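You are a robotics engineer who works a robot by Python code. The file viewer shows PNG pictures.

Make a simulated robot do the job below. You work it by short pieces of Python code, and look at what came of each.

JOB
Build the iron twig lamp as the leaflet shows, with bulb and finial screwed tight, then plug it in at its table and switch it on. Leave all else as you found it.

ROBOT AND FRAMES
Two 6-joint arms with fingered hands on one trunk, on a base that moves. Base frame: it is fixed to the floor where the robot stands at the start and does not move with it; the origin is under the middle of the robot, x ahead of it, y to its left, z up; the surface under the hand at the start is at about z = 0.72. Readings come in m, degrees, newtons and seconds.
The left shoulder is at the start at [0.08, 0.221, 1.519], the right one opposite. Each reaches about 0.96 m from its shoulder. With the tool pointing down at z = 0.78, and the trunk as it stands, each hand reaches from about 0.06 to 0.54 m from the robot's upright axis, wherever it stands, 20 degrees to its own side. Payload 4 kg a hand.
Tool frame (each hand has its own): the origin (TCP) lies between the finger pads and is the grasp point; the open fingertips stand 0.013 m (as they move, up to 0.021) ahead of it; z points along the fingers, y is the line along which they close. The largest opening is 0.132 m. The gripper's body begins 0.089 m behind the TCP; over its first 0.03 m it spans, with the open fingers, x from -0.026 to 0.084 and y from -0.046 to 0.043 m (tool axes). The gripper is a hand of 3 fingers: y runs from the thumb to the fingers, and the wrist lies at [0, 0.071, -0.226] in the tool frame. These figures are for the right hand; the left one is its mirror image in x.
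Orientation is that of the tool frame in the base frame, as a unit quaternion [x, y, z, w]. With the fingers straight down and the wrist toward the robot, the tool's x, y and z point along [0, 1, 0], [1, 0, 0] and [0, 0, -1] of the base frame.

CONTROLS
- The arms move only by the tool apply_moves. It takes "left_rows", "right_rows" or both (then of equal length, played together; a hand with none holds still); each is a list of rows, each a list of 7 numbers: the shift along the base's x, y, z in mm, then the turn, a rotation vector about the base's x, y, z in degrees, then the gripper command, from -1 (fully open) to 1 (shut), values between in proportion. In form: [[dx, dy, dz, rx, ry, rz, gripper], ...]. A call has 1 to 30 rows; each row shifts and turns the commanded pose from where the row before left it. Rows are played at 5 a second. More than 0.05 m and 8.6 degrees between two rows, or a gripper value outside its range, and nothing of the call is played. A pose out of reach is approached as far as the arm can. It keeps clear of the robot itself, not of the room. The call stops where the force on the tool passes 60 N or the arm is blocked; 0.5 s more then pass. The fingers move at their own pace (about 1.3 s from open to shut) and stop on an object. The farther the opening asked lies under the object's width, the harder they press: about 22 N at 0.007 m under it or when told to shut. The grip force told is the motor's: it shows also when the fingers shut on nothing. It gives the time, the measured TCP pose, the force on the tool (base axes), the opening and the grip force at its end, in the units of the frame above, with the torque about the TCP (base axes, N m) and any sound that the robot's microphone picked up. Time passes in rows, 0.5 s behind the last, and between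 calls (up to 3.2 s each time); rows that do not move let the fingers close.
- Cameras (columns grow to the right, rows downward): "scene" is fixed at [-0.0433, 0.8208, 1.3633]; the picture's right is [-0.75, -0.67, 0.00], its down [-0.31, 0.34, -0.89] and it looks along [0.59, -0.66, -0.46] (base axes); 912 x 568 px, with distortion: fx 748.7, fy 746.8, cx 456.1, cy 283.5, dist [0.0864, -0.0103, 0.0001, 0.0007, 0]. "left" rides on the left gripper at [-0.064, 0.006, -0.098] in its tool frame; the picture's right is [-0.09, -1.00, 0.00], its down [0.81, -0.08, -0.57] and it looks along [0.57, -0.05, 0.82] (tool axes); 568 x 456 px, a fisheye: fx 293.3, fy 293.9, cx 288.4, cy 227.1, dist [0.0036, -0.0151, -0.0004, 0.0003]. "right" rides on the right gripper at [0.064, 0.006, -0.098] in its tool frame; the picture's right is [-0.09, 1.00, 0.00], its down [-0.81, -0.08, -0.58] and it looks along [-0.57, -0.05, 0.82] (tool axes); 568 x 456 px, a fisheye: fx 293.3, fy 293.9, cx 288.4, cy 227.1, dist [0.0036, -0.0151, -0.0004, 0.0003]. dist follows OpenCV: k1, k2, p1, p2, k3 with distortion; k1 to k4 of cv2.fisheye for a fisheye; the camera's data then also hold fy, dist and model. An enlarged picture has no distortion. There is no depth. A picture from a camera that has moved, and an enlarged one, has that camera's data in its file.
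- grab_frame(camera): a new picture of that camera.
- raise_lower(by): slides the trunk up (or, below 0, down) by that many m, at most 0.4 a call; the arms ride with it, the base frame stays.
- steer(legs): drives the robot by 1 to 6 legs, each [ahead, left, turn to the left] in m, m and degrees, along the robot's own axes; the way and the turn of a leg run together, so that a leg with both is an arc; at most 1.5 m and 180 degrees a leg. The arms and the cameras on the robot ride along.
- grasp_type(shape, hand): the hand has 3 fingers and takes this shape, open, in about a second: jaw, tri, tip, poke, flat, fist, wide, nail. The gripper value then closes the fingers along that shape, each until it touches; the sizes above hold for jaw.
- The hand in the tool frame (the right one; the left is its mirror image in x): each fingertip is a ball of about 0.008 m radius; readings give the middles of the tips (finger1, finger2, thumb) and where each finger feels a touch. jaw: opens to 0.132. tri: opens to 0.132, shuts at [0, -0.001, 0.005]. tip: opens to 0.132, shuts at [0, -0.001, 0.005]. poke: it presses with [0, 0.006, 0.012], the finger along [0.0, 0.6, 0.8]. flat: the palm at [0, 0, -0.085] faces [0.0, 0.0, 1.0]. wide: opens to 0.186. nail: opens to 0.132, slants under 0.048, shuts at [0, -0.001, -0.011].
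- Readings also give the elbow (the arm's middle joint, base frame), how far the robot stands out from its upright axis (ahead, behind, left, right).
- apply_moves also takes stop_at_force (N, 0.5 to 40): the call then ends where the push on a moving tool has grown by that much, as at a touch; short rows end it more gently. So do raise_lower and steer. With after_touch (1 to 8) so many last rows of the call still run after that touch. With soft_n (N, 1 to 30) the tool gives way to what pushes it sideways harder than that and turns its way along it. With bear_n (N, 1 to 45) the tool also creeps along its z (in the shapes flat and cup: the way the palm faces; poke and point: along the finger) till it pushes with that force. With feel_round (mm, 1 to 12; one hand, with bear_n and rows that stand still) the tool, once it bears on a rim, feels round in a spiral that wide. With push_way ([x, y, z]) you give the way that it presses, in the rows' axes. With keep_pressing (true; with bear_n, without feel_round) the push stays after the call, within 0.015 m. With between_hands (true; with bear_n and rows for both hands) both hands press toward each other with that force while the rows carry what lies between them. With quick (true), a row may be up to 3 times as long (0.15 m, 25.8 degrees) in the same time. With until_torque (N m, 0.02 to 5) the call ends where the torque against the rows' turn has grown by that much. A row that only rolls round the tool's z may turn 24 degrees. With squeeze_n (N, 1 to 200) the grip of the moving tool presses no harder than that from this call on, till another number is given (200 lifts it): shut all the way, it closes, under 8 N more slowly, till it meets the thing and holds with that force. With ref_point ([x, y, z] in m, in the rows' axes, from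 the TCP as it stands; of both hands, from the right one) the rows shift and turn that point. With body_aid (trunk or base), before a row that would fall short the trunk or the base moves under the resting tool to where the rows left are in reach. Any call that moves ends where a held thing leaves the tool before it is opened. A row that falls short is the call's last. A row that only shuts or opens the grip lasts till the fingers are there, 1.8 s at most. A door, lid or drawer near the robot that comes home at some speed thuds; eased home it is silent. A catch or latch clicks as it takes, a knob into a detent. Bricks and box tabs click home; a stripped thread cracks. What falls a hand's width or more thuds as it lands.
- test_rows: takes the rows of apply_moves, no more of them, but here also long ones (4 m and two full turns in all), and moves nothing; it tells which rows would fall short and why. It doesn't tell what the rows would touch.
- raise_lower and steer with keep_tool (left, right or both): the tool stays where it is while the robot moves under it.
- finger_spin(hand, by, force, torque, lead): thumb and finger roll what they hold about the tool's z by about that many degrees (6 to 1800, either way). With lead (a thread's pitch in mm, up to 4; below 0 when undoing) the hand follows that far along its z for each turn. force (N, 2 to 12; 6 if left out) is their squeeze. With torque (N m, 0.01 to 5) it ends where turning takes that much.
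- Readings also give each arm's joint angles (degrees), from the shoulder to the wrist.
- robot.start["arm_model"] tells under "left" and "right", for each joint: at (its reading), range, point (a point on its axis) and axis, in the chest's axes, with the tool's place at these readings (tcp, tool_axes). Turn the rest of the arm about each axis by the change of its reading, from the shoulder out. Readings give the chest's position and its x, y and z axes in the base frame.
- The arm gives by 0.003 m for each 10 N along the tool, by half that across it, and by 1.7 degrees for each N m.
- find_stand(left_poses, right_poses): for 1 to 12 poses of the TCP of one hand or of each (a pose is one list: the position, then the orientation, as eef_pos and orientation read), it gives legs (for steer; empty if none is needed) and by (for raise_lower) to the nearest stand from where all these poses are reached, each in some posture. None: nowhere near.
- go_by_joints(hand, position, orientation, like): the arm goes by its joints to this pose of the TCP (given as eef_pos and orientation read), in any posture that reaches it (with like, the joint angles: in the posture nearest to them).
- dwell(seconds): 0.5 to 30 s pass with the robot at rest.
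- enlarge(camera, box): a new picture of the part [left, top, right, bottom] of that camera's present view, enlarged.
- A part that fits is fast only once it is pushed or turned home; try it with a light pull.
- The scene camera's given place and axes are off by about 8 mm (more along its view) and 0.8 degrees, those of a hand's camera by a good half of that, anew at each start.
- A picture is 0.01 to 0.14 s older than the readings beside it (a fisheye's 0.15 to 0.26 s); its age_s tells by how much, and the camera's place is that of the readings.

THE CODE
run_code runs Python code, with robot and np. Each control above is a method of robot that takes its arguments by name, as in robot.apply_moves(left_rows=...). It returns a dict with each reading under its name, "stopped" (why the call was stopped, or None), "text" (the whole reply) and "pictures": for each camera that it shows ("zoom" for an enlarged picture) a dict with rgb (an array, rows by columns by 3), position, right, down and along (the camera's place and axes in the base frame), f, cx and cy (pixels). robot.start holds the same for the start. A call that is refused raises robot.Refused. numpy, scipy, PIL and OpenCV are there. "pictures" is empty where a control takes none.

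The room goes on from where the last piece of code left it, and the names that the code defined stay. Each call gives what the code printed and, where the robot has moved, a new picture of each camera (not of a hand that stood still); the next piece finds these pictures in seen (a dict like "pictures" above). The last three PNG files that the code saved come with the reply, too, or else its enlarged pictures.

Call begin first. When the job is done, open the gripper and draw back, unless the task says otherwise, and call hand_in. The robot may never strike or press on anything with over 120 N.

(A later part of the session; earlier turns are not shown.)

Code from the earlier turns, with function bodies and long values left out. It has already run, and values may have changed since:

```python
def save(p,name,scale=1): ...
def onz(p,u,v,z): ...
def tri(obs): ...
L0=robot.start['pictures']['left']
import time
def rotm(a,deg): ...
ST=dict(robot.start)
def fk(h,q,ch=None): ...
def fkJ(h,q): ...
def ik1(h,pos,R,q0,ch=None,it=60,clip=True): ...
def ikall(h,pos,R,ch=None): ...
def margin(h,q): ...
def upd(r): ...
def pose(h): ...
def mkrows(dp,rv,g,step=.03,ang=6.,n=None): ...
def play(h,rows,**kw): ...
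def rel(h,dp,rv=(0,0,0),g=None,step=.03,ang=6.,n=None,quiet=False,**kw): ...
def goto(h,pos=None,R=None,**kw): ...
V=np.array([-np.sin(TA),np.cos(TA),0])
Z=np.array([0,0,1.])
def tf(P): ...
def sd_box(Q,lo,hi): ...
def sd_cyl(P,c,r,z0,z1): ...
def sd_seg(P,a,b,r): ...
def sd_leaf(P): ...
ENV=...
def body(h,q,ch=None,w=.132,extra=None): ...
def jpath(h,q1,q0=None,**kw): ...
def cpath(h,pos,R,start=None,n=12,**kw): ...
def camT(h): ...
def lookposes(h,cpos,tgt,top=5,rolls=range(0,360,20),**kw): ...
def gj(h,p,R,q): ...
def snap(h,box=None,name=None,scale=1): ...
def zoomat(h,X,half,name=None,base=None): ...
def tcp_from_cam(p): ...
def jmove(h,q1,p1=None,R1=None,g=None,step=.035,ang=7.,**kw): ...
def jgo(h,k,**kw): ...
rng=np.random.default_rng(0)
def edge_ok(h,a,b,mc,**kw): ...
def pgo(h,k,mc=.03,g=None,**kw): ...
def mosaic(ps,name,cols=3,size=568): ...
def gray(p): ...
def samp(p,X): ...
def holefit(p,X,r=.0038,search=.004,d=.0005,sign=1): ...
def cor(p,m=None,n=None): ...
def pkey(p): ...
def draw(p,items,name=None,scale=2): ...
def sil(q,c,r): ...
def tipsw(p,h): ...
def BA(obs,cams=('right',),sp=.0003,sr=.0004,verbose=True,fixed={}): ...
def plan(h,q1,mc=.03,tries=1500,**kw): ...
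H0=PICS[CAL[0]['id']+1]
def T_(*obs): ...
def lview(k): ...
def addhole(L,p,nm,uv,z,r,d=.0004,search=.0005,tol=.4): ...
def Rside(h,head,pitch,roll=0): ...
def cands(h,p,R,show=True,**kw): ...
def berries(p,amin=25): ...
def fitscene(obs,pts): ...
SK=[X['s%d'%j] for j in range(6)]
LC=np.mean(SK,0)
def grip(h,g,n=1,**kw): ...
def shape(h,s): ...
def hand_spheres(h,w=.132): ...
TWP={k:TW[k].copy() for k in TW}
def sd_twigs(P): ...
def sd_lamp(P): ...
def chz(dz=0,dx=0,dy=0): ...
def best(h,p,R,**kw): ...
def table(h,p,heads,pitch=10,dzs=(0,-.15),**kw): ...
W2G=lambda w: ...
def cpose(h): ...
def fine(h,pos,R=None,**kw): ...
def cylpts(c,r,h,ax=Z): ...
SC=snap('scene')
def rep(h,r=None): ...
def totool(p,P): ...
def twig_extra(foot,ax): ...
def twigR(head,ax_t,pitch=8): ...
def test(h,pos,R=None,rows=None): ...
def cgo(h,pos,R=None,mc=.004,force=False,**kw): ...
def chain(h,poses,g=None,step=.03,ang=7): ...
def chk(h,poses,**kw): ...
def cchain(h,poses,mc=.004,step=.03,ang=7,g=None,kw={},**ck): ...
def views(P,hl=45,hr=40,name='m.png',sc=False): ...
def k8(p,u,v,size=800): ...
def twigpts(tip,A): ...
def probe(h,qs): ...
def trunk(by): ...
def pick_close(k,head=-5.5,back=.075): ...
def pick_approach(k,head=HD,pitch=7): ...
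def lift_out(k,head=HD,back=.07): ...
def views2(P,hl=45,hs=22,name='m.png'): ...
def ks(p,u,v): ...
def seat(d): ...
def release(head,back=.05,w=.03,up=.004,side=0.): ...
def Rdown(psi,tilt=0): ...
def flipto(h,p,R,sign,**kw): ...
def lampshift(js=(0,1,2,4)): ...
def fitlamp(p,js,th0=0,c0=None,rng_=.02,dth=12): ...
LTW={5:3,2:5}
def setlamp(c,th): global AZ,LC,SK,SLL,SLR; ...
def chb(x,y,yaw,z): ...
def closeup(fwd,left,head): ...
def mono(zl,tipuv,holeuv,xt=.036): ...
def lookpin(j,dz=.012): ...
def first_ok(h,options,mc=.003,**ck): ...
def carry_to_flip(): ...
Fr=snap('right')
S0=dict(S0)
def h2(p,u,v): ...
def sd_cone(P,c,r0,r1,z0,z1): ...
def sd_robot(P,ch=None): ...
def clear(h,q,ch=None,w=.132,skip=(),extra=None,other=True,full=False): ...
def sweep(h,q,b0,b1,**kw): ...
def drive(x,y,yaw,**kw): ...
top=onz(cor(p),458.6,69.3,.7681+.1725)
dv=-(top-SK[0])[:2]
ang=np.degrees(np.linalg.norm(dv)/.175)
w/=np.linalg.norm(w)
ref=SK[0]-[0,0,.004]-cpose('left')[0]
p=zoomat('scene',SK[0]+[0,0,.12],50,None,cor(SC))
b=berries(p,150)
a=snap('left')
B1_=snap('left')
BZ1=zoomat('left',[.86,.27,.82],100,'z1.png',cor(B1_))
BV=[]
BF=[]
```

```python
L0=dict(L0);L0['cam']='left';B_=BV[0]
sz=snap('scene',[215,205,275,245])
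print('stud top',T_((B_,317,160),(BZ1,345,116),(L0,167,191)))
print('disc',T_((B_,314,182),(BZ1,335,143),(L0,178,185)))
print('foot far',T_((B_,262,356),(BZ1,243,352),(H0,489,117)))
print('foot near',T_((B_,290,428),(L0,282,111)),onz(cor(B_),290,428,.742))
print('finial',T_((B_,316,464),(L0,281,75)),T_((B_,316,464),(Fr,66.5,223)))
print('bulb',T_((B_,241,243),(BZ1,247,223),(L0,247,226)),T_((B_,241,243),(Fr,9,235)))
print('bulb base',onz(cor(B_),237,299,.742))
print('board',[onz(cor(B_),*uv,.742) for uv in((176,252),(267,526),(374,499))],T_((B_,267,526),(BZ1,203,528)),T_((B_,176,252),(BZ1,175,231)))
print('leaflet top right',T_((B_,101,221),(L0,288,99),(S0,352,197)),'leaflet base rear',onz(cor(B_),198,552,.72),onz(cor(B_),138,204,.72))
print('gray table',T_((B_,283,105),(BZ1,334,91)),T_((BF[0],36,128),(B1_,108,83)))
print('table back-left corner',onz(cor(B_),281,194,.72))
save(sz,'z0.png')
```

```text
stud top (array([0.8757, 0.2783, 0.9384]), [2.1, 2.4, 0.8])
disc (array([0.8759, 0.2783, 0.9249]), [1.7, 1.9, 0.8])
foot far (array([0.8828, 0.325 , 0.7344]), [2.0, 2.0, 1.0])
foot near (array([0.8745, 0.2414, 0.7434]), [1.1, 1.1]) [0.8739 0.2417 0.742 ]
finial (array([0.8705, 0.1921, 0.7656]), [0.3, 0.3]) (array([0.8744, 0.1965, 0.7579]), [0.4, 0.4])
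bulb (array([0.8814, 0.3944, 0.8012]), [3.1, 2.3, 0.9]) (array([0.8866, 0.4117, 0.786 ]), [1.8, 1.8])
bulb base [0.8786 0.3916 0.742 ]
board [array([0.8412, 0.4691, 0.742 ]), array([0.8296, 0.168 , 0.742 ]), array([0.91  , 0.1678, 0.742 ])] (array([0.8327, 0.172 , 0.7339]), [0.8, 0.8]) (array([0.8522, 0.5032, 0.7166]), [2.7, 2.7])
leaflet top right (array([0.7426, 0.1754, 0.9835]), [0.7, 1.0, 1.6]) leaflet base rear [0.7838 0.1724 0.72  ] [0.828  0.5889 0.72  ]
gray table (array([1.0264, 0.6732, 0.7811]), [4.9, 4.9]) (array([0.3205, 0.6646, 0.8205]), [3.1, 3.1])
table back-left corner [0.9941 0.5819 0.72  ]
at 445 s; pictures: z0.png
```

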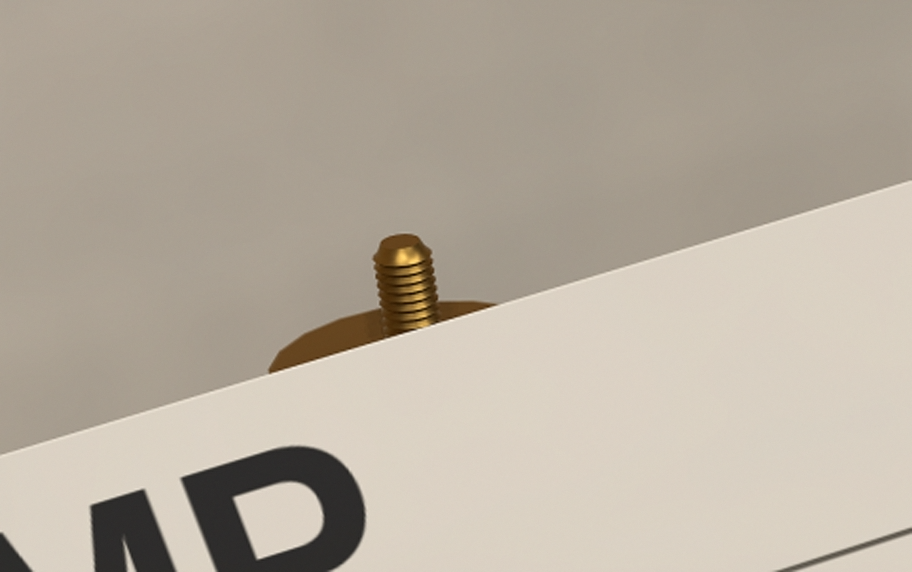

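```python
BULB=np.array([.883,.395,.80]);HARP=np.array([.876,.2785,.925]);FIN=np.array([.871,.193,.765])
def sd_leaf(P):
    Q=tf(P);X=Q[:,[0,2]];d=[]
    for a,b in(([.575,.72],[.723,.986]),([.755,.72],[.685,.915]),([.575,.722],[.765,.722])):
        a=np.array(a);b=np.array(b);t=np.clip((X-a)@(b-a)/((b-a)@(b-a)),0,1);d.append(np.linalg.norm(X-a-t[:,None]*(b-a),axis=1))
    dv=np.maximum(np.abs(Q[:,1]-.454)-.21,0);return np.hypot(np.min(d,0),dv)-.003
ENV['leaflet']=sd_leaf
def harp_sd(c):
    pr=[(.038,-.185),(.04,-.16),(.055,-.10),(.052,-.06),(.035,-.02),(.012,-.003)]
    def f(P,ax=V):
        d=[sd_cyl(P,c,.016,c[2]-.006,c[2]+.014)]
        for s in(1,-1):
            for a,b in zip(pr,pr[1:]):d.append(sd_seg(P,c+s*a[0]*ax+a[1]*Z,c+s*b[0]*ax+b[1]*Z,.003))
        return np.min(d,0)
    return f
ENV['harp']=harp_sd(HARP)
ENV['bulb']=lambda P:np.linalg.norm(P-BULB,axis=1)-.03
ENV['board']=lambda P:np.minimum(sd_box(tf(P),[.805,.245,.72],[.892,.555,.742]),sd_cyl(P,FIN,.012,.74,.78))
ENV['table3']=lambda P:sd_box(tf(P),[.24,.69,.0],[.95,1.8,.825])
def Rtilt(psi,tilt,toward):
    # tool down with yaw psi, its upper end leaned by tilt toward azimuth 'toward'
    d=np.array([np.cos(np.radians(toward)),np.sin(np.radians(toward)),0]);return rotm(np.cross(Z,d),tilt)@Rdown(psi)
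res=[];t0=time.time()
for h in('left','right'):
  for psi in range(110,260,20):
    for tilt,tow in((0,0),(10,-5),(15,85),(15,-95)):
      R=Rtilt(psi,tilt,tow);p=BULB-R[:,2]*.003
      for bx,by,yaw,z in[(bx,by,0,z) for bx in(.18,) for by in ((0.0,.17,.3) if h=='left' else (.3,)) for z in(1.3,1.45)]:
        ch=chb(bx,by,yaw,z)
        for s in([0,40,0,40,0,-60,150],[0,40,0,40,0,-60,-150]):
            q,ok=ik1(h,p,R,s,ch,40)
            if ok and margin(h,q)>4:
                c=clear(h,q,ch=ch,w=.08,other=False,skip=('bulb',));res.append((c[0],c[1],h,psi,tilt,tow,(bx,by,yaw,z),q.round().astype(int).tolist()))
res.sort(key=lambda r:-r[0]);print(time.time()-t0)
for r in res[:25]:print(r)
print([r for r in res if r[4]==0][:6])
```

```text
8.015209436416626
(0.017, 'harp', 'left', 230, 15, 85, (0.18, 0.17, 0, 1.45), [1, 46, 0, 18, -24, -42, -113])
(0.009, 'leaflet', 'left', 210, 0, 0, (0.18, 0.0, 0, 1.45), [14, 46, 0, 16, -24, -26, -145])
(0.008, 'leaflet', 'left', 210, 15, 85, (0.18, 0.3, 0, 1.45), [-10, 42, 0, 24, -20, -37, -123])
(0.007, 'leaflet', 'left', 130, 10, -5, (0.18, 0.0, 0, 1.3), [20, 55, 0, 27, 34, -78, 107])
(0.007, 'harp', 'left', 130, 15, -95, (0.18, 0.17, 0, 1.45), [0, 40, 0, 30, 23, -45, 114])
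(0.007, 'harp', 'right', 190, 10, -5, (0.18, 0.3, 0, 1.3), [-27, 61, 0, 16, -8, -47, -158])
(0.005, 'leaflet', 'left', 210, 15, 85, (0.18, 0.17, 0, 1.45), [3, 38, 0, 32, -8, -38, -144])
(0.004, 'leaflet', 'left', 150, 15, -95, (0.18, 0.0, 0, 1.45), [15, 44, 0, 21, 27, -35, 112])
(0.004, 'leaflet', 'left', 150, 15, -95, (0.18, 0.3, 0, 1.45), [-15, 44, 0, 21, -4, -29, 163])
(0.002, 'leaflet', 'left', 150, 0, 0, (0.18, 0.3, 0, 1.45), [-9, 40, 0, 29, 25, -33, 143])
(0.002, 'leaflet', 'left', 210, 0, 0, (0.18, 0.17, 0, 1.45), [-3, 37, 0, 34, -32, -41, -128])
(0.001, 'leaflet', 'left', 150, 0, 0, (0.18, 0.17, 0, 1.45), [4, 37, 0, 34, 33, -41, 127])
(0.001, 'leaflet', 'left', 190, 0, 0, (0.18, 0.0, 0, 1.45), [16, 44, 0, 21, 9, -25, 167])
(0.001, 'leaflet', 'left', 190, 0, 0, (0.18, 0.3, 0, 1.45), [-14, 40, 0, 28, -28, -34, -138])
(-0.001, 'leaflet', 'left', 150, 15, -95, (0.18, 0.17, 0, 1.45), [-2, 35, 0, 38, 9, -38, 142])
(-0.001, 'leaflet', 'right', 150, 0, 0, (0.18, 0.3, 0, 1.3), [-32, 60, 0, 16, -40, -61, -103])
(-0.002, 'leaflet', 'left', 170, 0, 0, (0.18, 0.17, 0, 1.45), [2, 34, 0, 39, 13, -35, 160])
(-0.002, 'leaflet', 'left', 190, 0, 0, (0.18, 0.17, 0, 1.45), [-1, 34, 0, 40, -12, -35, -162])
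(-0.002, 'leaflet', 'left', 190, 15, 85, (0.18, 0.3, 0, 1.45), [-8, 38, 0, 32, 1, -31, -157])
(-0.002, 'leaflet', 'left', 230, 10, -5, (0.18, 0.3, 0, 1.3), [-16, 49, 0, 38, -35, -81, -113])
(-0.002, 'leaflet', 'right', 130, 15, -95, (0.18, 0.3, 0, 1.3), [-28, 51, 0, 34, -28, -72, -92])
(-0.005, 'leaflet', 'left', 170, 15, -95, (0.18, 0.0, 0, 1.45), [13, 38, 0, 31, 7, -28, 146])
(-0.005, 'leaflet', 'left', 170, 15, -95, (0.18, 0.3, 0, 1.45), [-17, 47, 0, 14, -37, -28, -150])
(-0.006, 'leaflet', 'left', 110, 10, -5, (0.18, 0.3, 0, 1.3), [-6, 49, 0, 39, 36, -80, 115])
(-0.007, 'leaflet', 'left', 110, 10, -5, (0.18, 0.17, 0, 1.3), [6, 49, 0, 38, 37, -87, 105])
[(0.009, 'leaflet', 'left', 210, 0, 0, (0.18, 0.0, 0, 1.45), [14, 46, 0, 16, -24, -26, -145]), (0.002, 'leaflet', 'left', 150, 0, 0, (0.18, 0.3, 0, 1.45), [-9, 40, 0, 29, 25, -33, 143]), (0.002, 'leaflet', 'left', 210, 0, 0, (0.18, 0.17, 0, 1.45), [-3, 37, 0, 34, -32, -41, -128]), (0.001, 'leaflet', 'left', 150, 0, 0, (0.18, 0.17, 0, 1.45), [4, 37, 0, 34, 33, -41, 127]), (0.001, 'leaflet', 'left', 190, 0, 0, (0.18, 0.0, 0, 1.45), [16, 44, 0, 21, 9, -25, 167]), (0.001, 'leaflet', 'left', 190, 0, 0, (0.18, 0.3, 0, 1.45), [-14, 40, 0, 28, -28, -34, -138])]
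at 445 s; pictures: none, as the robot has not moved
```

```python
p=snap('scene',[360,20,760,270]);q=cor(p)
P,r=body('left',ST['left_joint angles'])
tp,tR,pts=fk('left',ST['left_joint angles']);print(tp-pose('left')[0])
draw(p,[(q,np.vstack([sil(q,c,rr) for c,rr in zip(P[-12:],r[-12:])]+[sil(q,c,rr) for c,rr in zip(P[-21:-18],r[-21:-18])]),(0,255,0)),(q,pts,(255,0,0))],'z0.png',1.6);
print([round(float(q['f']/((c-q['position'])@q['along'])/1000*1.6),2) for c in pts[3:]])
p=snap('scene',[440,50,640,190],'z1.png')
```

```text
[-0.0042  0.0036  0.0006]
[2.81, 2.64, 2.43, 2.39]
at 445 s; pictures: z0.png, z1.png
```

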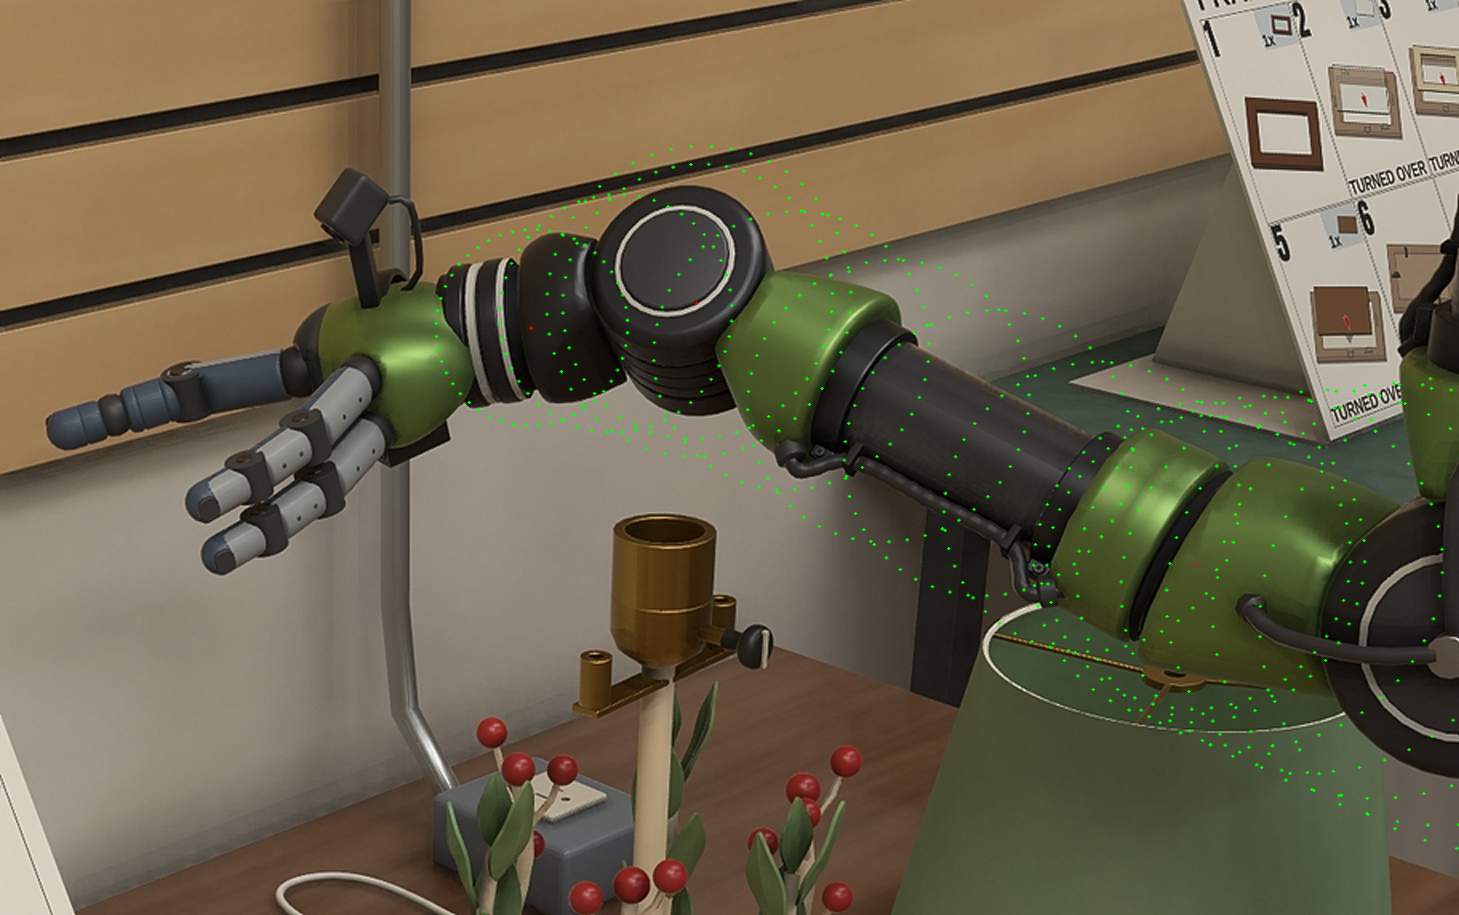

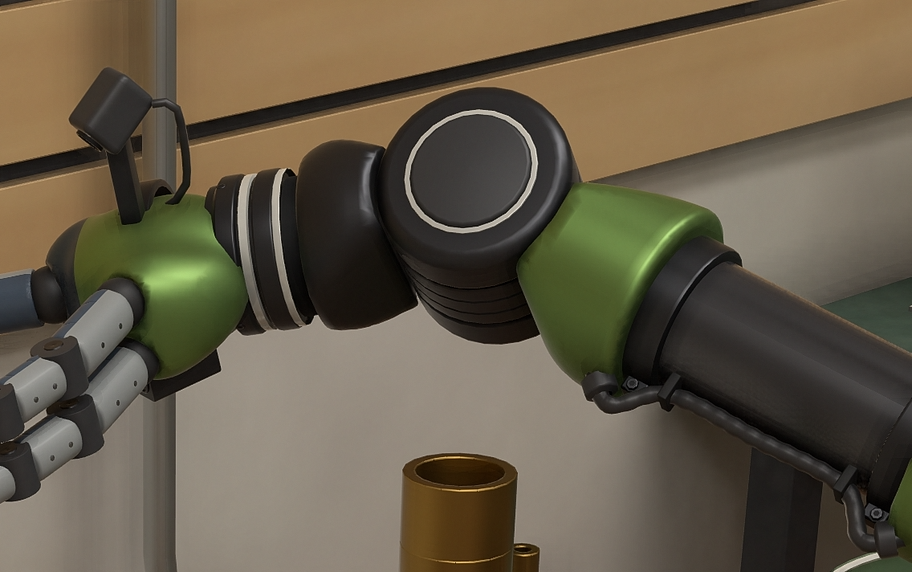

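```python
_hs=hand_spheres
def hand_spheres(h,w=.132):
    L=_hs(h,w);L[-3:,3]=[.038,.04,.053];s=1 if h=='right' else -1
    return np.vstack([L[:-3],[[-s*.03,.01,-.135,.022]],L[-3:]])
def body(h,q,ch=None,w=.132,extra=None):
    p,R,pts=fk(h,q,ch);S=hand_spheres(h,w)
    if extra is not None:S=np.vstack([S,extra])
    P=[S[:,:3]@R.T+p];r=[S[:,3]]
    for a,b,ra,rb in((pts[1],pts[3],.065,.07),(pts[3],pts[4],.07,.05),(pts[4],pts[5],.046,.046)):
        t=np.linspace(0,1,6)[:,None];P.append(a+(b-a)*t);r.append(ra+(rb-ra)*t[:,0])
    return np.vstack(P),np.concatenate(r)
res=[];t0=time.time()
for i in range(1500):
    psi=rng.uniform(120,250);tilt=rng.choice([0,rng.uniform(0,18)]);tow=rng.uniform(-180,180)
    b=(rng.uniform(.12,.2),rng.uniform(-.05,.35),rng.uniform(-15,25),rng.uniform(1.25,1.55));ch=chb(*b)
    R=Rtilt(psi,tilt,tow);p=BULB-R[:,2]*.003
    q,ok=ik1('left',p,R,[0,40,0,40,0,-60,150 if psi<180 else -150],ch,30)
    if ok and margin('left',q)>8 and q[3]>22 and abs(q[5])>20:
        c=clear('left',q,ch=ch,w=.08,other=False,skip=('bulb',));res.append((c[0],c[1],round(psi),round(tilt),round(tow),np.round(b,2).tolist(),q.round().astype(int).tolist()))
res.sort(key=lambda r:-r[0]);print(time.time()-t0)
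for r in res[:10]:print(r)
print()
for r in [r for r in res if r[3]==0][:8]:print(r)
for b in((0,0,0,1.56),(-.05,-.1,0,1.56)):
  for z in(1.11,1.22):
    print(b,z,[(psi,[k['m'] for k in cands('left',np.r_[LC[:2],z],Rdown(psi),False,ch=chb(*b),other=False) if k['q'][5]<0]) for psi in range(60,260,20)])
```

```text
19.95947241783142
(0.022, 'leaflet', 209, 12, 12, [0.18, 0.18, -1.78, 1.4], [-1, 41, 0, 37, -21, -57, -142])
(0.021, 'wall', 156, 7, -26, [0.2, 0.32, -9.33, 1.46], [-3, 32, 0, 42, 9, -42, 163])
(0.02, 'leaflet', 133, 0, 2, [0.17, 0.16, -10.28, 1.48], [19, 40, 0, 22, 46, -47, 97])
(0.02, 'leaflet', 192, 7, -12, [0.14, 0.18, 1.89, 1.36], [-5, 51, 0, 25, -15, -45, -159])
(0.019, 'leaflet', 124, 0, -54, [0.18, 0.28, -8.61, 1.47], [6, 36, 0, 31, 43, -49, 104])
(0.019, 'harp', 200, 12, -50, [0.14, 0.15, -14.62, 1.45], [14, 42, 0, 25, -33, -40, -143])
(0.018, 'wall', 120, 4, -42, [0.18, 0.05, -0.22, 1.37], [16, 49, 0, 25, 38, -71, 93])
(0.018, 'leaflet', 149, 5, 18, [0.14, 0.31, -13.7, 1.44], [7, 40, 0, 31, 26, -41, 142])
(0.018, 'harp', 120, 1, -56, [0.19, 0.34, -12.6, 1.47], [3, 32, 0, 40, 39, -51, 111])
(0.017, 'harp', 226, 0, 135, [0.18, 0.29, -14.24, 1.49], [0, 38, 0, 25, -46, -51, -93])

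(0.02, 'leaflet', 133, 0, 2, [0.17, 0.16, -10.28, 1.48], [19, 40, 0, 22, 46, -47, 97])
(0.019, 'leaflet', 124, 0, -54, [0.18, 0.28, -8.61, 1.47], [6, 36, 0, 31, 43, -49, 104])
(0.017, 'harp', 226, 0, 135, [0.18, 0.29, -14.24, 1.49], [0, 38, 0, 25, -46, -51, -93])
(0.017, 'leaflet', 223, 0, -73, [0.19, 0.05, -1.54, 1.46], [9, 38, 0, 31, -35, -40, -124])
(0.015, 'leaflet', 220, 0, -65, [0.18, 0.34, -4.53, 1.43], [-16, 43, 0, 27, -43, -55, -99])
(0.014, 'harp', 229, 0, 2, [0.17, 0.07, -8.98, 1.46], [15, 36, 0, 34, -38, -45, -116])
(0.013, 'leaflet', 126, 0, 84, [0.14, 0.15, -13.68, 1.42], [24, 40, 0, 35, 41, -62, 99])
(0.012, 'leaflet', 212, 0, -94, [0.17, 0.0, 5.19, 1.4], [7, 48, 0, 23, -23, -35, -145])
(0, 0, 0, 1.56) 1.11 [(60, []), (80, [7]), (100, [17]), (120, [26]), (140, [10]), (160, []), (180, [15]), (200, [24]), (220, [15]), (240, [4])]
(0, 0, 0, 1.56) 1.22 [(60, []), (80, []), (100, [4]), (120, [11]), (140, [6]), (160, []), (180, [10]), (200, [9]), (220, [2]), (240, [])]
(-0.05, -0.1, 0, 1.56) 1.11 [(60, []), (80, [1]), (100, [12]), (120, [22]), (140, [22]), (160, [3]), (180, [2]), (200, [21]), (220, [22]), (240, [12])]
(-0.05, -0.1, 0, 1.56) 1.22 [(60, []), (80, []), (100, []), (120, [8]), (140, [14]), (160, [0]), (180, []), (200, [14]), (220, [8]), (240, [0])]
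at 445 s; pictures: none, as the robot has not moved
```

```python
def basenow():
    b=ST['robot x, y, heading'];return [b[0],b[1],b[2],ST['chest position'][2]]
r=upd(robot.raise_lower(by=.08));print(ST['chest position'])
cchain('left',[([.72,-.08,1.2],Rside('left',55,20))],mc=.03)
qh=np.array([10,25,0,100,35,-75,110.]);ph,Rh,_=fk('left',qh);print(ph,Rh[:,2],clear('left',qh),jpath('left',qh))
BB=[.18,.22,-9,1.473]
for h,q in(('left',qh),('right',ST['right_joint angles'])):print(h,sweep(h,q,basenow(),[.05,-.05,-9,1.473]),sweep(h,q,[.05,-.05,-9,1.473],BB))
```

```text
[0.0986, -0.2487, 1.4739]
  check [((0.107, 'wall'), [28.0, -14.0, 0.0, 141.0, 146.0, 59.0, -50.0])]
left p [ 0.7194 -0.0801  1.2003] z [ 0.541  0.771 -0.337] F [0.1, -0.5, 0.1] T [-0.04, 0.03, 0.03] w 0.1312 g 0.1 q [29, -14, 0, 141, 147, 59, -50] stop: 
[ 0.8083 -0.557   1.1456] [ 0.4858 -0.2887 -0.825 ] (0.047, 'wall') (0.002, 'wall')
left (0.028, 'outlet') (-0.007, 'wall')
right (0.133, 'table2') (0.186, 'lamp')
at 449 s; pictures: scene, right, left
```

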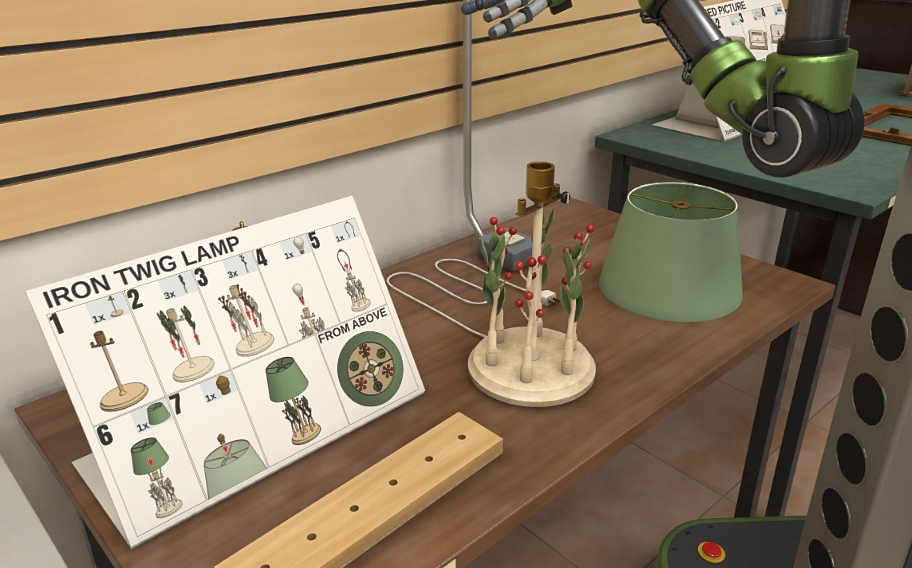

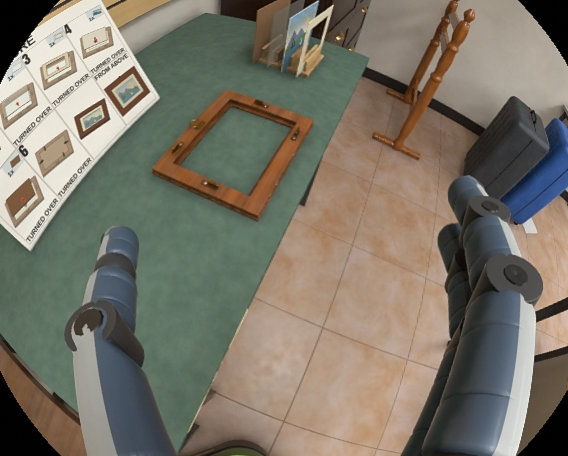

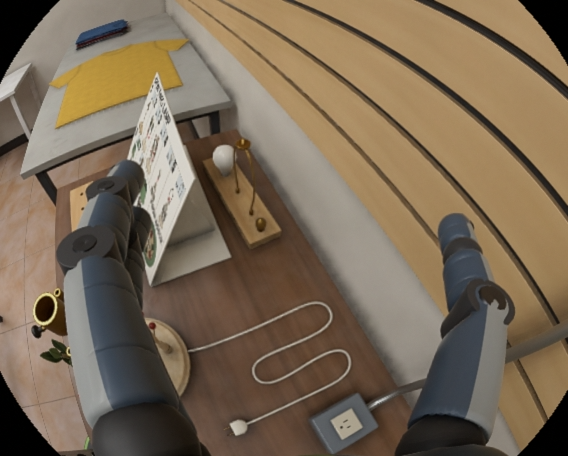

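```python
def safedrive(x,y,yaw,mc=.03,ex=None,**kw):
    b0=basenow();b1=[x,y,yaw,b0[3]]
    for h in('left','right'):
        c=sweep(h,ST[h+'_joint angles'],b0,b1,w=ST[h+'_width'],extra=(ex or {}).get(h),skip=('self',)+tuple(kw.get('skip',())));print(h,c);assert c[0]>mc
    return drive(x,y,yaw)
safedrive(0,0,-44.5)
safedrive(0,0.0,-9)
qh=np.array([5,10,0,110,35,-80,110.]);ph,Rh,_=fk('left',qh);print(ph,Rh[:,2],clear('left',qh),jpath('left',qh))
print(sweep('left',qh,basenow(),BB))
```

```text
left (0.142, 'wall')
right (0.218, 'table2')
drive None [0.0039, -0.0019, -44.5] [0.0035, -0.0031, 1.4739]
left (0.153, 'lamp')
right (0.245, 'shade')
drive None [-0.0007, -0.0013, -8.6] [-0.0011, -0.0011, 1.4733]
[0.6403 0.116  1.0556] [ 0.4297  0.0135 -0.9029] (0.105, 'twigs') (0.105, 'twigs')
(0.04, 'leaflet')
at 453 s; pictures: scene, right, left
```

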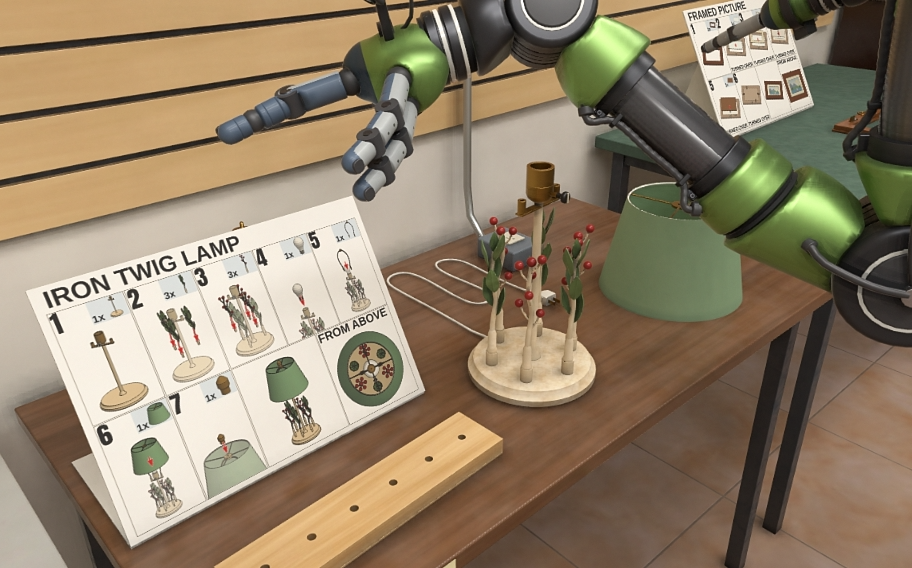

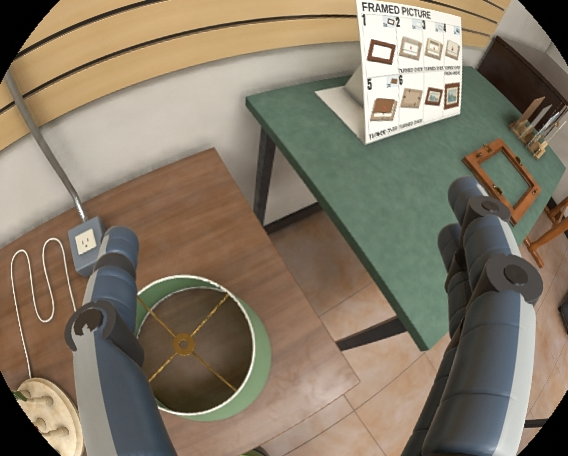

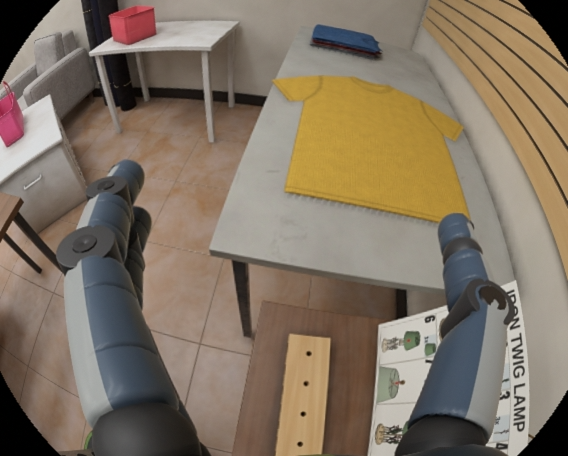

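```python
qh=np.array([8,6,0,120,35,-82,110.]);ph,Rh,_=fk('left',qh);print(ph,jpath('left',qh),sweep('left',qh,basenow(),BB))
gj('left',ph,Rh,qh);assert ST['left_joint angles'][5]<0
safedrive(.17,.22,-9)
Rb=Rdown(128)
print(cpath('left',[.86,.385,1.06],Rb,w=.085))
```

```text
[0.616  0.1443 1.0905] (0.113, 'lamp') (0.073, 'leaflet')
left p [0.6175 0.1432 1.0907] z [ 0.492  0.039 -0.87 ] F [0.3, 0.2, -0.8] T [0.03, 0.0, 0.0] w 0.1312 g 0.2 q [8, 5, 0, 121, 35, -83, 110] stop: 
left (0.077, 'leaflet')
right (0.186, 'lamp')
drive None [0.1668, 0.219, -8.9] [0.1687, 0.218, 1.4736]
{'ok': True, 'clear': (0.052, 'wall'), 'margin': np.float64(24.8), 'jump': 4, 'q': array([ 10.8,  29.3,   0. ,  87.2,  31.2, -90.2, 133.9])}
at 460 s; pictures: scene, right, left
```

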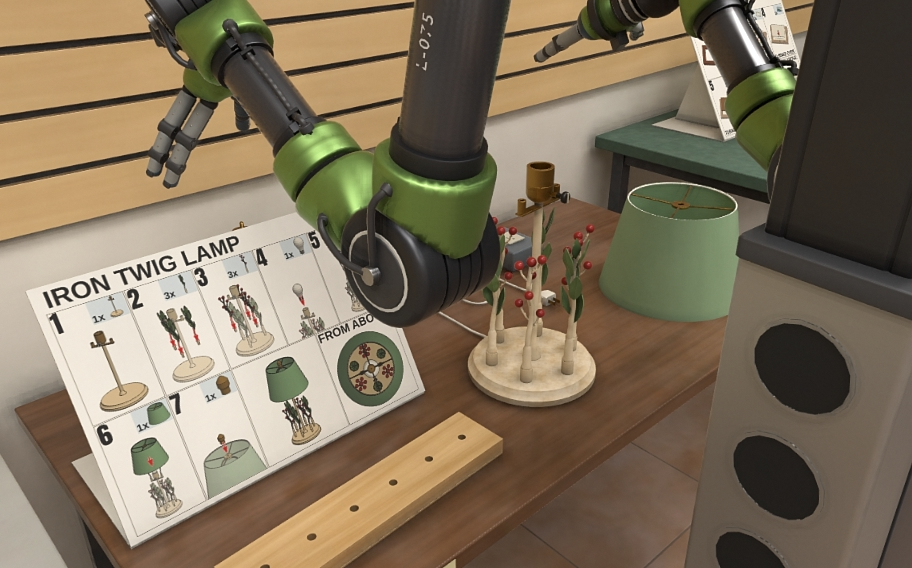

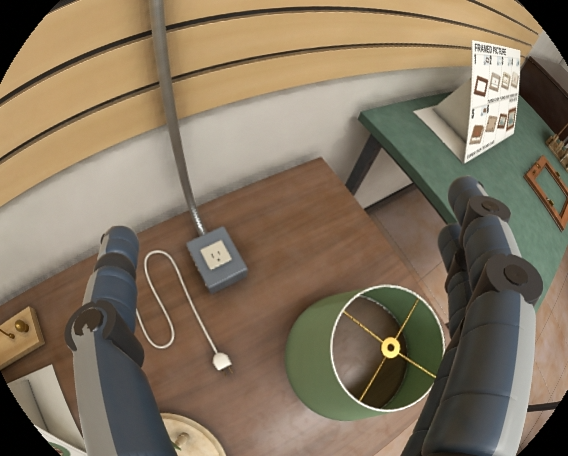

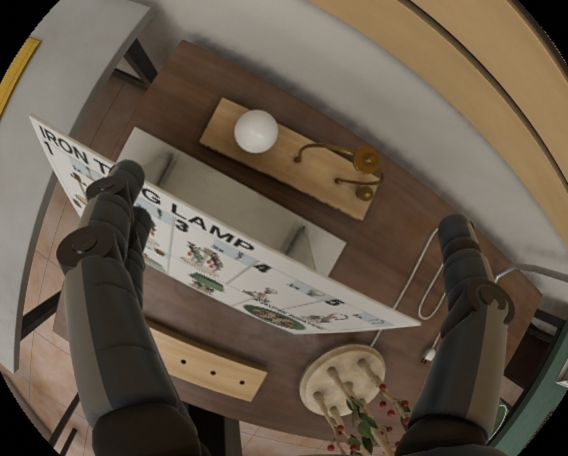

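```python
V1=snap('left',[215,85,405,235])
shape('left','tip');grip('left',W2G(.085))
cgo('left',[.87,.39,1.06],Rb,mc=.03)
cgo('left',[.883,.395,.90],Rb,mc=.015,step=.02)
robot.dwell(seconds=.5)
F2=snap('left');V2=zoomat('left',BULB,75,None,cor(F2))
mosaic([V1,V2],'m.png',2,800)
```

```text
check {'ok': True, 'clear': (0.043, 'wall'), 'margin': np.float64(25.3), 'jump': 4, 'q': array([ 11.2,  30.5,   0. ,  85.2,  31.4, -89.7, 133.1])}
left p [0.8682 0.39   1.0597] z [-0.001  0.002 -1.   ] F [0.6, 0.0, 0.3] T [0.01, 0.0, -0.01] w 0.0868 g 0.0 q [11, 30, 0, 87, 31, -90, 134] stop: 
  check {'ok': True, 'clear': (0.03, 'wall'), 'margin': np.float64(26.8), 'jump': 3, 'q': array([ 11.6,  29.6,   0. ,  59.8,  34.5, -67.7, 118.3])}
left p [0.8829 0.3954 0.9018] z [-0.001 -0.004 -1.   ] F [-1.5, 0.5, 0.7] T [-0.03, 0.01, 0.03] w 0.0866 g 0.0 q [12, 29, 0, 62, 35, -69, 118] stop:
at 468 s; pictures: scene, left, m.png
```

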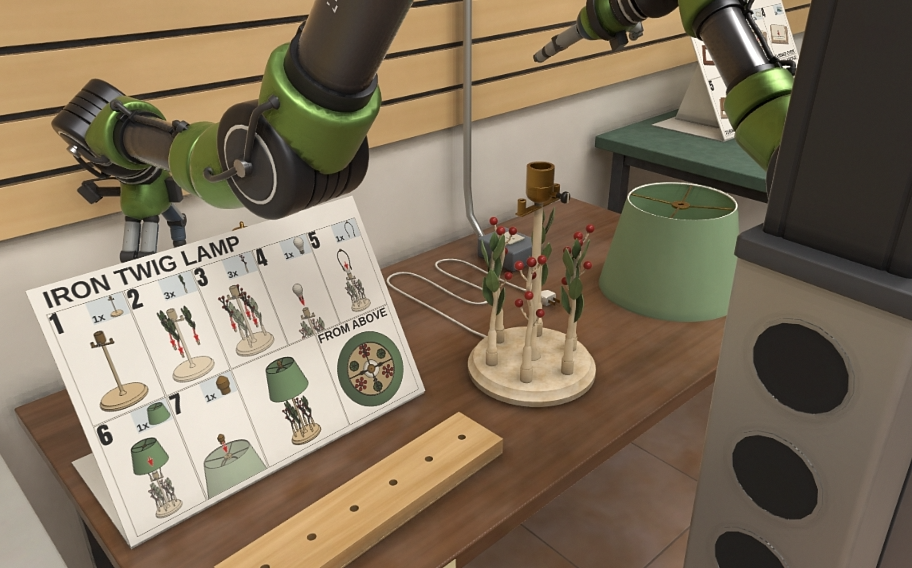

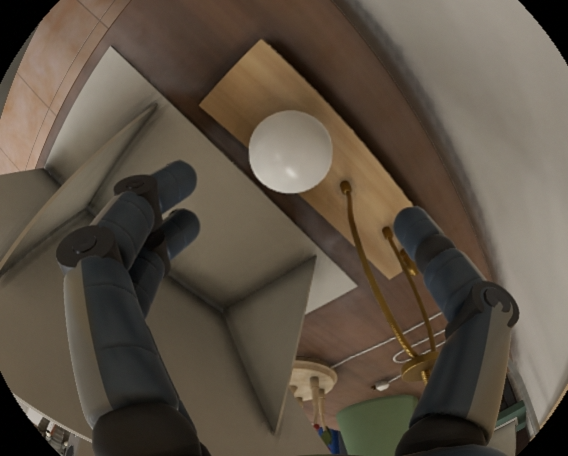

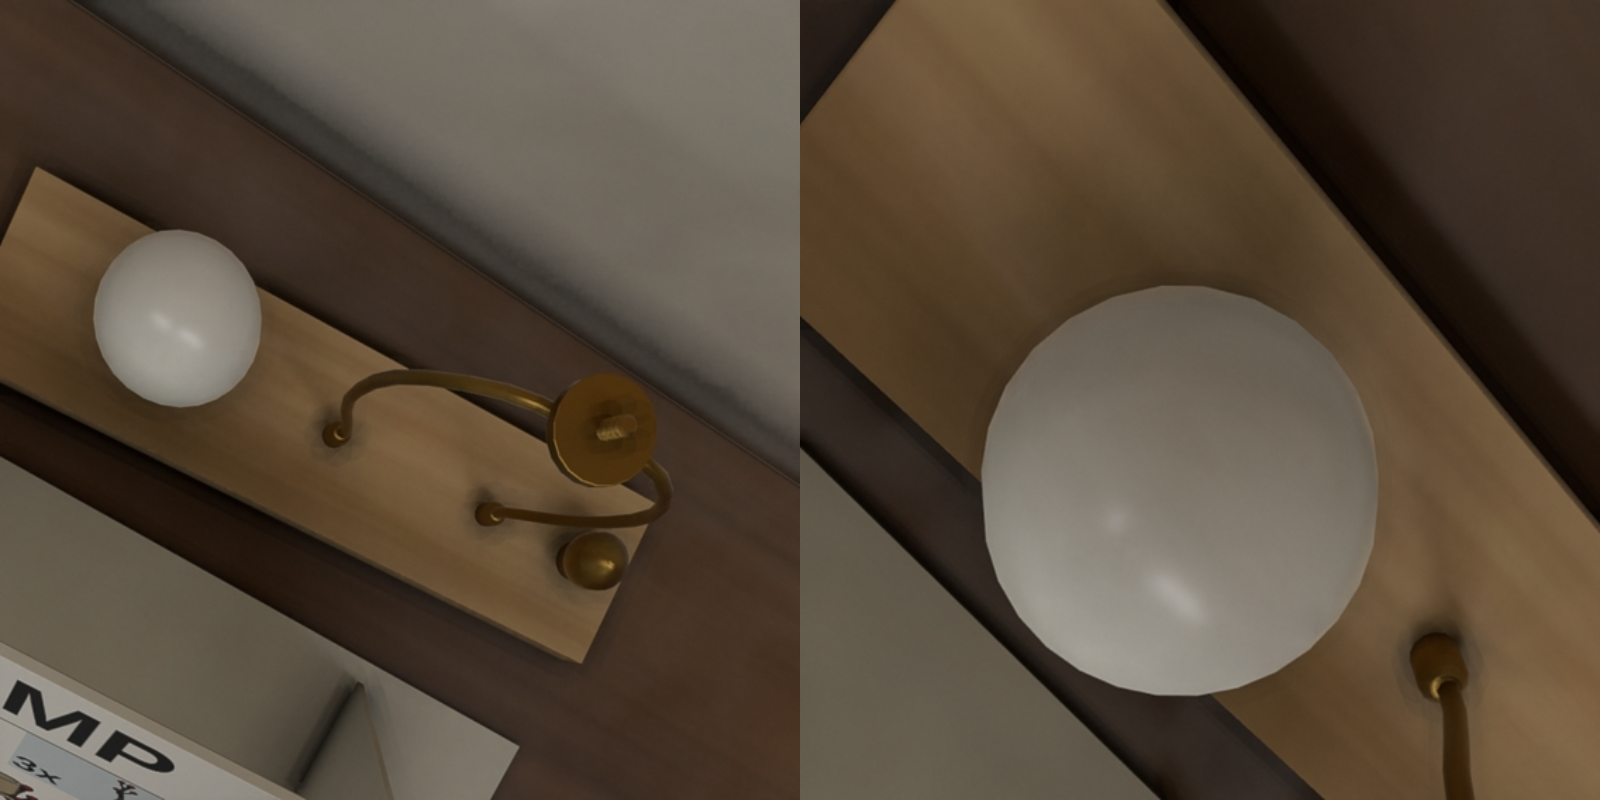

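```python
import inspect
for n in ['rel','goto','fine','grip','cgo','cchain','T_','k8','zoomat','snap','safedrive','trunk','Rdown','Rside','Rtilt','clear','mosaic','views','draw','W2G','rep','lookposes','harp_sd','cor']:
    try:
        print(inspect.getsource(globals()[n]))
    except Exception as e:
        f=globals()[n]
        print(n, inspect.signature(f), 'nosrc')
print(T_((V1,*k8(V1,178,318)),(V2,*k8(V2,380,491))) if True else '')
```

```text
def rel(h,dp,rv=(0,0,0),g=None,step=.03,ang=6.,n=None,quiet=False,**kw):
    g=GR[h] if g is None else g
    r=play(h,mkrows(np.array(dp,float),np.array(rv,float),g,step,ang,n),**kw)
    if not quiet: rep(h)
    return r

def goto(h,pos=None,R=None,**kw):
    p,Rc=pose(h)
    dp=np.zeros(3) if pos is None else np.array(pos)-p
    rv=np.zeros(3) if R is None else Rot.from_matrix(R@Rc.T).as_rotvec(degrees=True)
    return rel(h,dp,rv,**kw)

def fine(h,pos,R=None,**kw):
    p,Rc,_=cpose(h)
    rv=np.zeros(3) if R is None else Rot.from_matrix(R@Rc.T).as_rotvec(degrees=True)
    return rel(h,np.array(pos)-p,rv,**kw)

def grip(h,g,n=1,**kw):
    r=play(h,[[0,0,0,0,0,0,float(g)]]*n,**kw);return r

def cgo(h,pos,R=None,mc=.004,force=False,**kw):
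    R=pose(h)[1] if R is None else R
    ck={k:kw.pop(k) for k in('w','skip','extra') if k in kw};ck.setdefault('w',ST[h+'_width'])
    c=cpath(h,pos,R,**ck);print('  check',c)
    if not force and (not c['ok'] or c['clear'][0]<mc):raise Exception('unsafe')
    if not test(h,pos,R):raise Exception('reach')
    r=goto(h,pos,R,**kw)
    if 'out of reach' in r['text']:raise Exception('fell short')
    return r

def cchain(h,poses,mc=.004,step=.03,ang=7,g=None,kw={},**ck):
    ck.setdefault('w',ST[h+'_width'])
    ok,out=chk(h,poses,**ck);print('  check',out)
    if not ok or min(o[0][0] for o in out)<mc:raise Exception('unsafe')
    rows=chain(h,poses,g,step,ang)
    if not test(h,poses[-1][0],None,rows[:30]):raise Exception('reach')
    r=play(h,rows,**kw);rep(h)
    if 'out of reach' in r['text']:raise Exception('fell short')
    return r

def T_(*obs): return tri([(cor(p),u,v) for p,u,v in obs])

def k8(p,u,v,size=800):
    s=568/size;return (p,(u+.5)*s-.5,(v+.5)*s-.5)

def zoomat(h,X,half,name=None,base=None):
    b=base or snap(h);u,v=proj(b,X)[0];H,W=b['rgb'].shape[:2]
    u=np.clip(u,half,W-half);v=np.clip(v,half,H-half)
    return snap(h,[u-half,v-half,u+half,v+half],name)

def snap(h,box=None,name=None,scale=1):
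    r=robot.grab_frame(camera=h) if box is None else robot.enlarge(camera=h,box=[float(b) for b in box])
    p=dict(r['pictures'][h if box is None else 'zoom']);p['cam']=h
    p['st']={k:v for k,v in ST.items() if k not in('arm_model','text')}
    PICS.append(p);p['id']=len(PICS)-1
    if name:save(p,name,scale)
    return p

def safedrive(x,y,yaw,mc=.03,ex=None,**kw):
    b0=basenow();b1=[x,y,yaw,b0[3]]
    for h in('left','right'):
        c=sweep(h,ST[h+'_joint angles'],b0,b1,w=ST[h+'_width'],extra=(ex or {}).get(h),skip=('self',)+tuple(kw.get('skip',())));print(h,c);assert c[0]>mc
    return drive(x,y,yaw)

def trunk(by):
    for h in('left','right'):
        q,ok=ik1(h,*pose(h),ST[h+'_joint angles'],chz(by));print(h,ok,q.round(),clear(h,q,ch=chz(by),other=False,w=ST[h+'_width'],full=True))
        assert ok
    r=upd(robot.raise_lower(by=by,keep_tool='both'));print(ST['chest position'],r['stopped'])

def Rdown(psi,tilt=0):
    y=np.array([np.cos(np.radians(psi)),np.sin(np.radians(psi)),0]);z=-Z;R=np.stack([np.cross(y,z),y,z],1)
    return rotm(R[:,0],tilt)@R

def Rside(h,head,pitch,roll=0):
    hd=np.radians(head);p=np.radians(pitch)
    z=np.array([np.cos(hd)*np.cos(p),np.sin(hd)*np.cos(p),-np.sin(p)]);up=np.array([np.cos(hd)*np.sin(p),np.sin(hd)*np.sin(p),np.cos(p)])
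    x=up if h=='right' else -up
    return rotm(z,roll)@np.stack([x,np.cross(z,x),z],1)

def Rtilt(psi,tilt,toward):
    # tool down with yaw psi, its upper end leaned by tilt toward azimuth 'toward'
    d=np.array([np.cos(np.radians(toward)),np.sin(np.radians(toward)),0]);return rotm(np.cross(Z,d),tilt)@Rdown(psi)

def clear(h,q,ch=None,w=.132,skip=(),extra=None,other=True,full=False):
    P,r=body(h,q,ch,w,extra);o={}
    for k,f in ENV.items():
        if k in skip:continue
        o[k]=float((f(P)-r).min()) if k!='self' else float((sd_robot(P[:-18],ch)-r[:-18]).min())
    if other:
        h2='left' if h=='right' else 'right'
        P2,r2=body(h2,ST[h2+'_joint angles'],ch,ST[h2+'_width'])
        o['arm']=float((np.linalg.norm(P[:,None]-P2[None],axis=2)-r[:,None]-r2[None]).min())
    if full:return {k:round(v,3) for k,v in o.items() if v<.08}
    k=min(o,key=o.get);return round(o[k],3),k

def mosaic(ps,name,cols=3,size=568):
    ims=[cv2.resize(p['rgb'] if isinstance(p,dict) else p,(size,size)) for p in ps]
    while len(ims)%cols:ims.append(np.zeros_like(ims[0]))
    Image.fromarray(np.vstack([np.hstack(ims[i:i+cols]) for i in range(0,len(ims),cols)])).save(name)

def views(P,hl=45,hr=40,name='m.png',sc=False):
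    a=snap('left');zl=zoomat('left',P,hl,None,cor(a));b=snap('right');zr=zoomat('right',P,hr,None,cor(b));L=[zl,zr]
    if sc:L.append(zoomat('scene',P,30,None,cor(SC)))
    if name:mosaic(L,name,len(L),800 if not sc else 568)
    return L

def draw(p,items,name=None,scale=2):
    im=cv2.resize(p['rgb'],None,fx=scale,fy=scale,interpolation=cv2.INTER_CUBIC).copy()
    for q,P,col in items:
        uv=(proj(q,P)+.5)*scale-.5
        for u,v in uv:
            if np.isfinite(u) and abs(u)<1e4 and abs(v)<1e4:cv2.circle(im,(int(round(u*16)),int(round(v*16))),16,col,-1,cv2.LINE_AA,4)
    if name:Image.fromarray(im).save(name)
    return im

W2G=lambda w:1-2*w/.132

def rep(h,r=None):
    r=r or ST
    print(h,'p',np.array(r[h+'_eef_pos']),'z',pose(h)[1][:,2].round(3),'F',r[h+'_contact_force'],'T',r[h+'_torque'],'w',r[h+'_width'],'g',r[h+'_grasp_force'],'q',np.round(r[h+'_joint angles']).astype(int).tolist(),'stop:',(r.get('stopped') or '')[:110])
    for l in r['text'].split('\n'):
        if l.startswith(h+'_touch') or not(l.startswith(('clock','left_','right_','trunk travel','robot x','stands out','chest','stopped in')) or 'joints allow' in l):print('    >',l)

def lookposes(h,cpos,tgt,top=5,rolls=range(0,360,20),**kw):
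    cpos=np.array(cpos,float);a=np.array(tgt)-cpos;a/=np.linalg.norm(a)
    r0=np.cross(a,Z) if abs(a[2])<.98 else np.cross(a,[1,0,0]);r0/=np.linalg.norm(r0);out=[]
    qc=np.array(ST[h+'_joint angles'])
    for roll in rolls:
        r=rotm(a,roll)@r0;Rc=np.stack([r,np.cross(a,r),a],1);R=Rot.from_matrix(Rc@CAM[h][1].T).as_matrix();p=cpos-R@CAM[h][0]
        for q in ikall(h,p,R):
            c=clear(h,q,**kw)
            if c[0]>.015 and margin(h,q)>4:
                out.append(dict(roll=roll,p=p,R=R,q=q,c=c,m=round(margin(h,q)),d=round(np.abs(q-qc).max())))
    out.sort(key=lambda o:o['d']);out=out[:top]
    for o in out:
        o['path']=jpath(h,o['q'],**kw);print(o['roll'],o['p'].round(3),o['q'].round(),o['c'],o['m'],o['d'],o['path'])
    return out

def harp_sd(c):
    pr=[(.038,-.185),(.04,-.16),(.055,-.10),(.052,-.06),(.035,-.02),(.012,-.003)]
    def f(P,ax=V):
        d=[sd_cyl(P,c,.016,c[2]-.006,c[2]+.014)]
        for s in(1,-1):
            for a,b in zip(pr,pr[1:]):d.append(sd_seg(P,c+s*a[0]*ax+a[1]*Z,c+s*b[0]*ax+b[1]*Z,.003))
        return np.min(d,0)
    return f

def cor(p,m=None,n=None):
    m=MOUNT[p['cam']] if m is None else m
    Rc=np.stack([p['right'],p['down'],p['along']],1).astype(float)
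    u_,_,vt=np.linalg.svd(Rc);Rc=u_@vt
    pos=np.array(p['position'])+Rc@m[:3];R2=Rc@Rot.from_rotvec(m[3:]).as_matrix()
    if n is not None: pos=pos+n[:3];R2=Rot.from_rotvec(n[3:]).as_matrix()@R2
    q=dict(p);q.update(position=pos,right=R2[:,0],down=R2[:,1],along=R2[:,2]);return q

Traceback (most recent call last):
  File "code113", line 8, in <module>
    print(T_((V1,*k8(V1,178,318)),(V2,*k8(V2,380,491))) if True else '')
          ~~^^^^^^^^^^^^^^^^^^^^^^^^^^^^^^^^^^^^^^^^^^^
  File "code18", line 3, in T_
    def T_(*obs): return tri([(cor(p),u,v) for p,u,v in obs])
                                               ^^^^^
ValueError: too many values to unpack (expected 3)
at 468 s; pictures: none, as the robot has not moved
```

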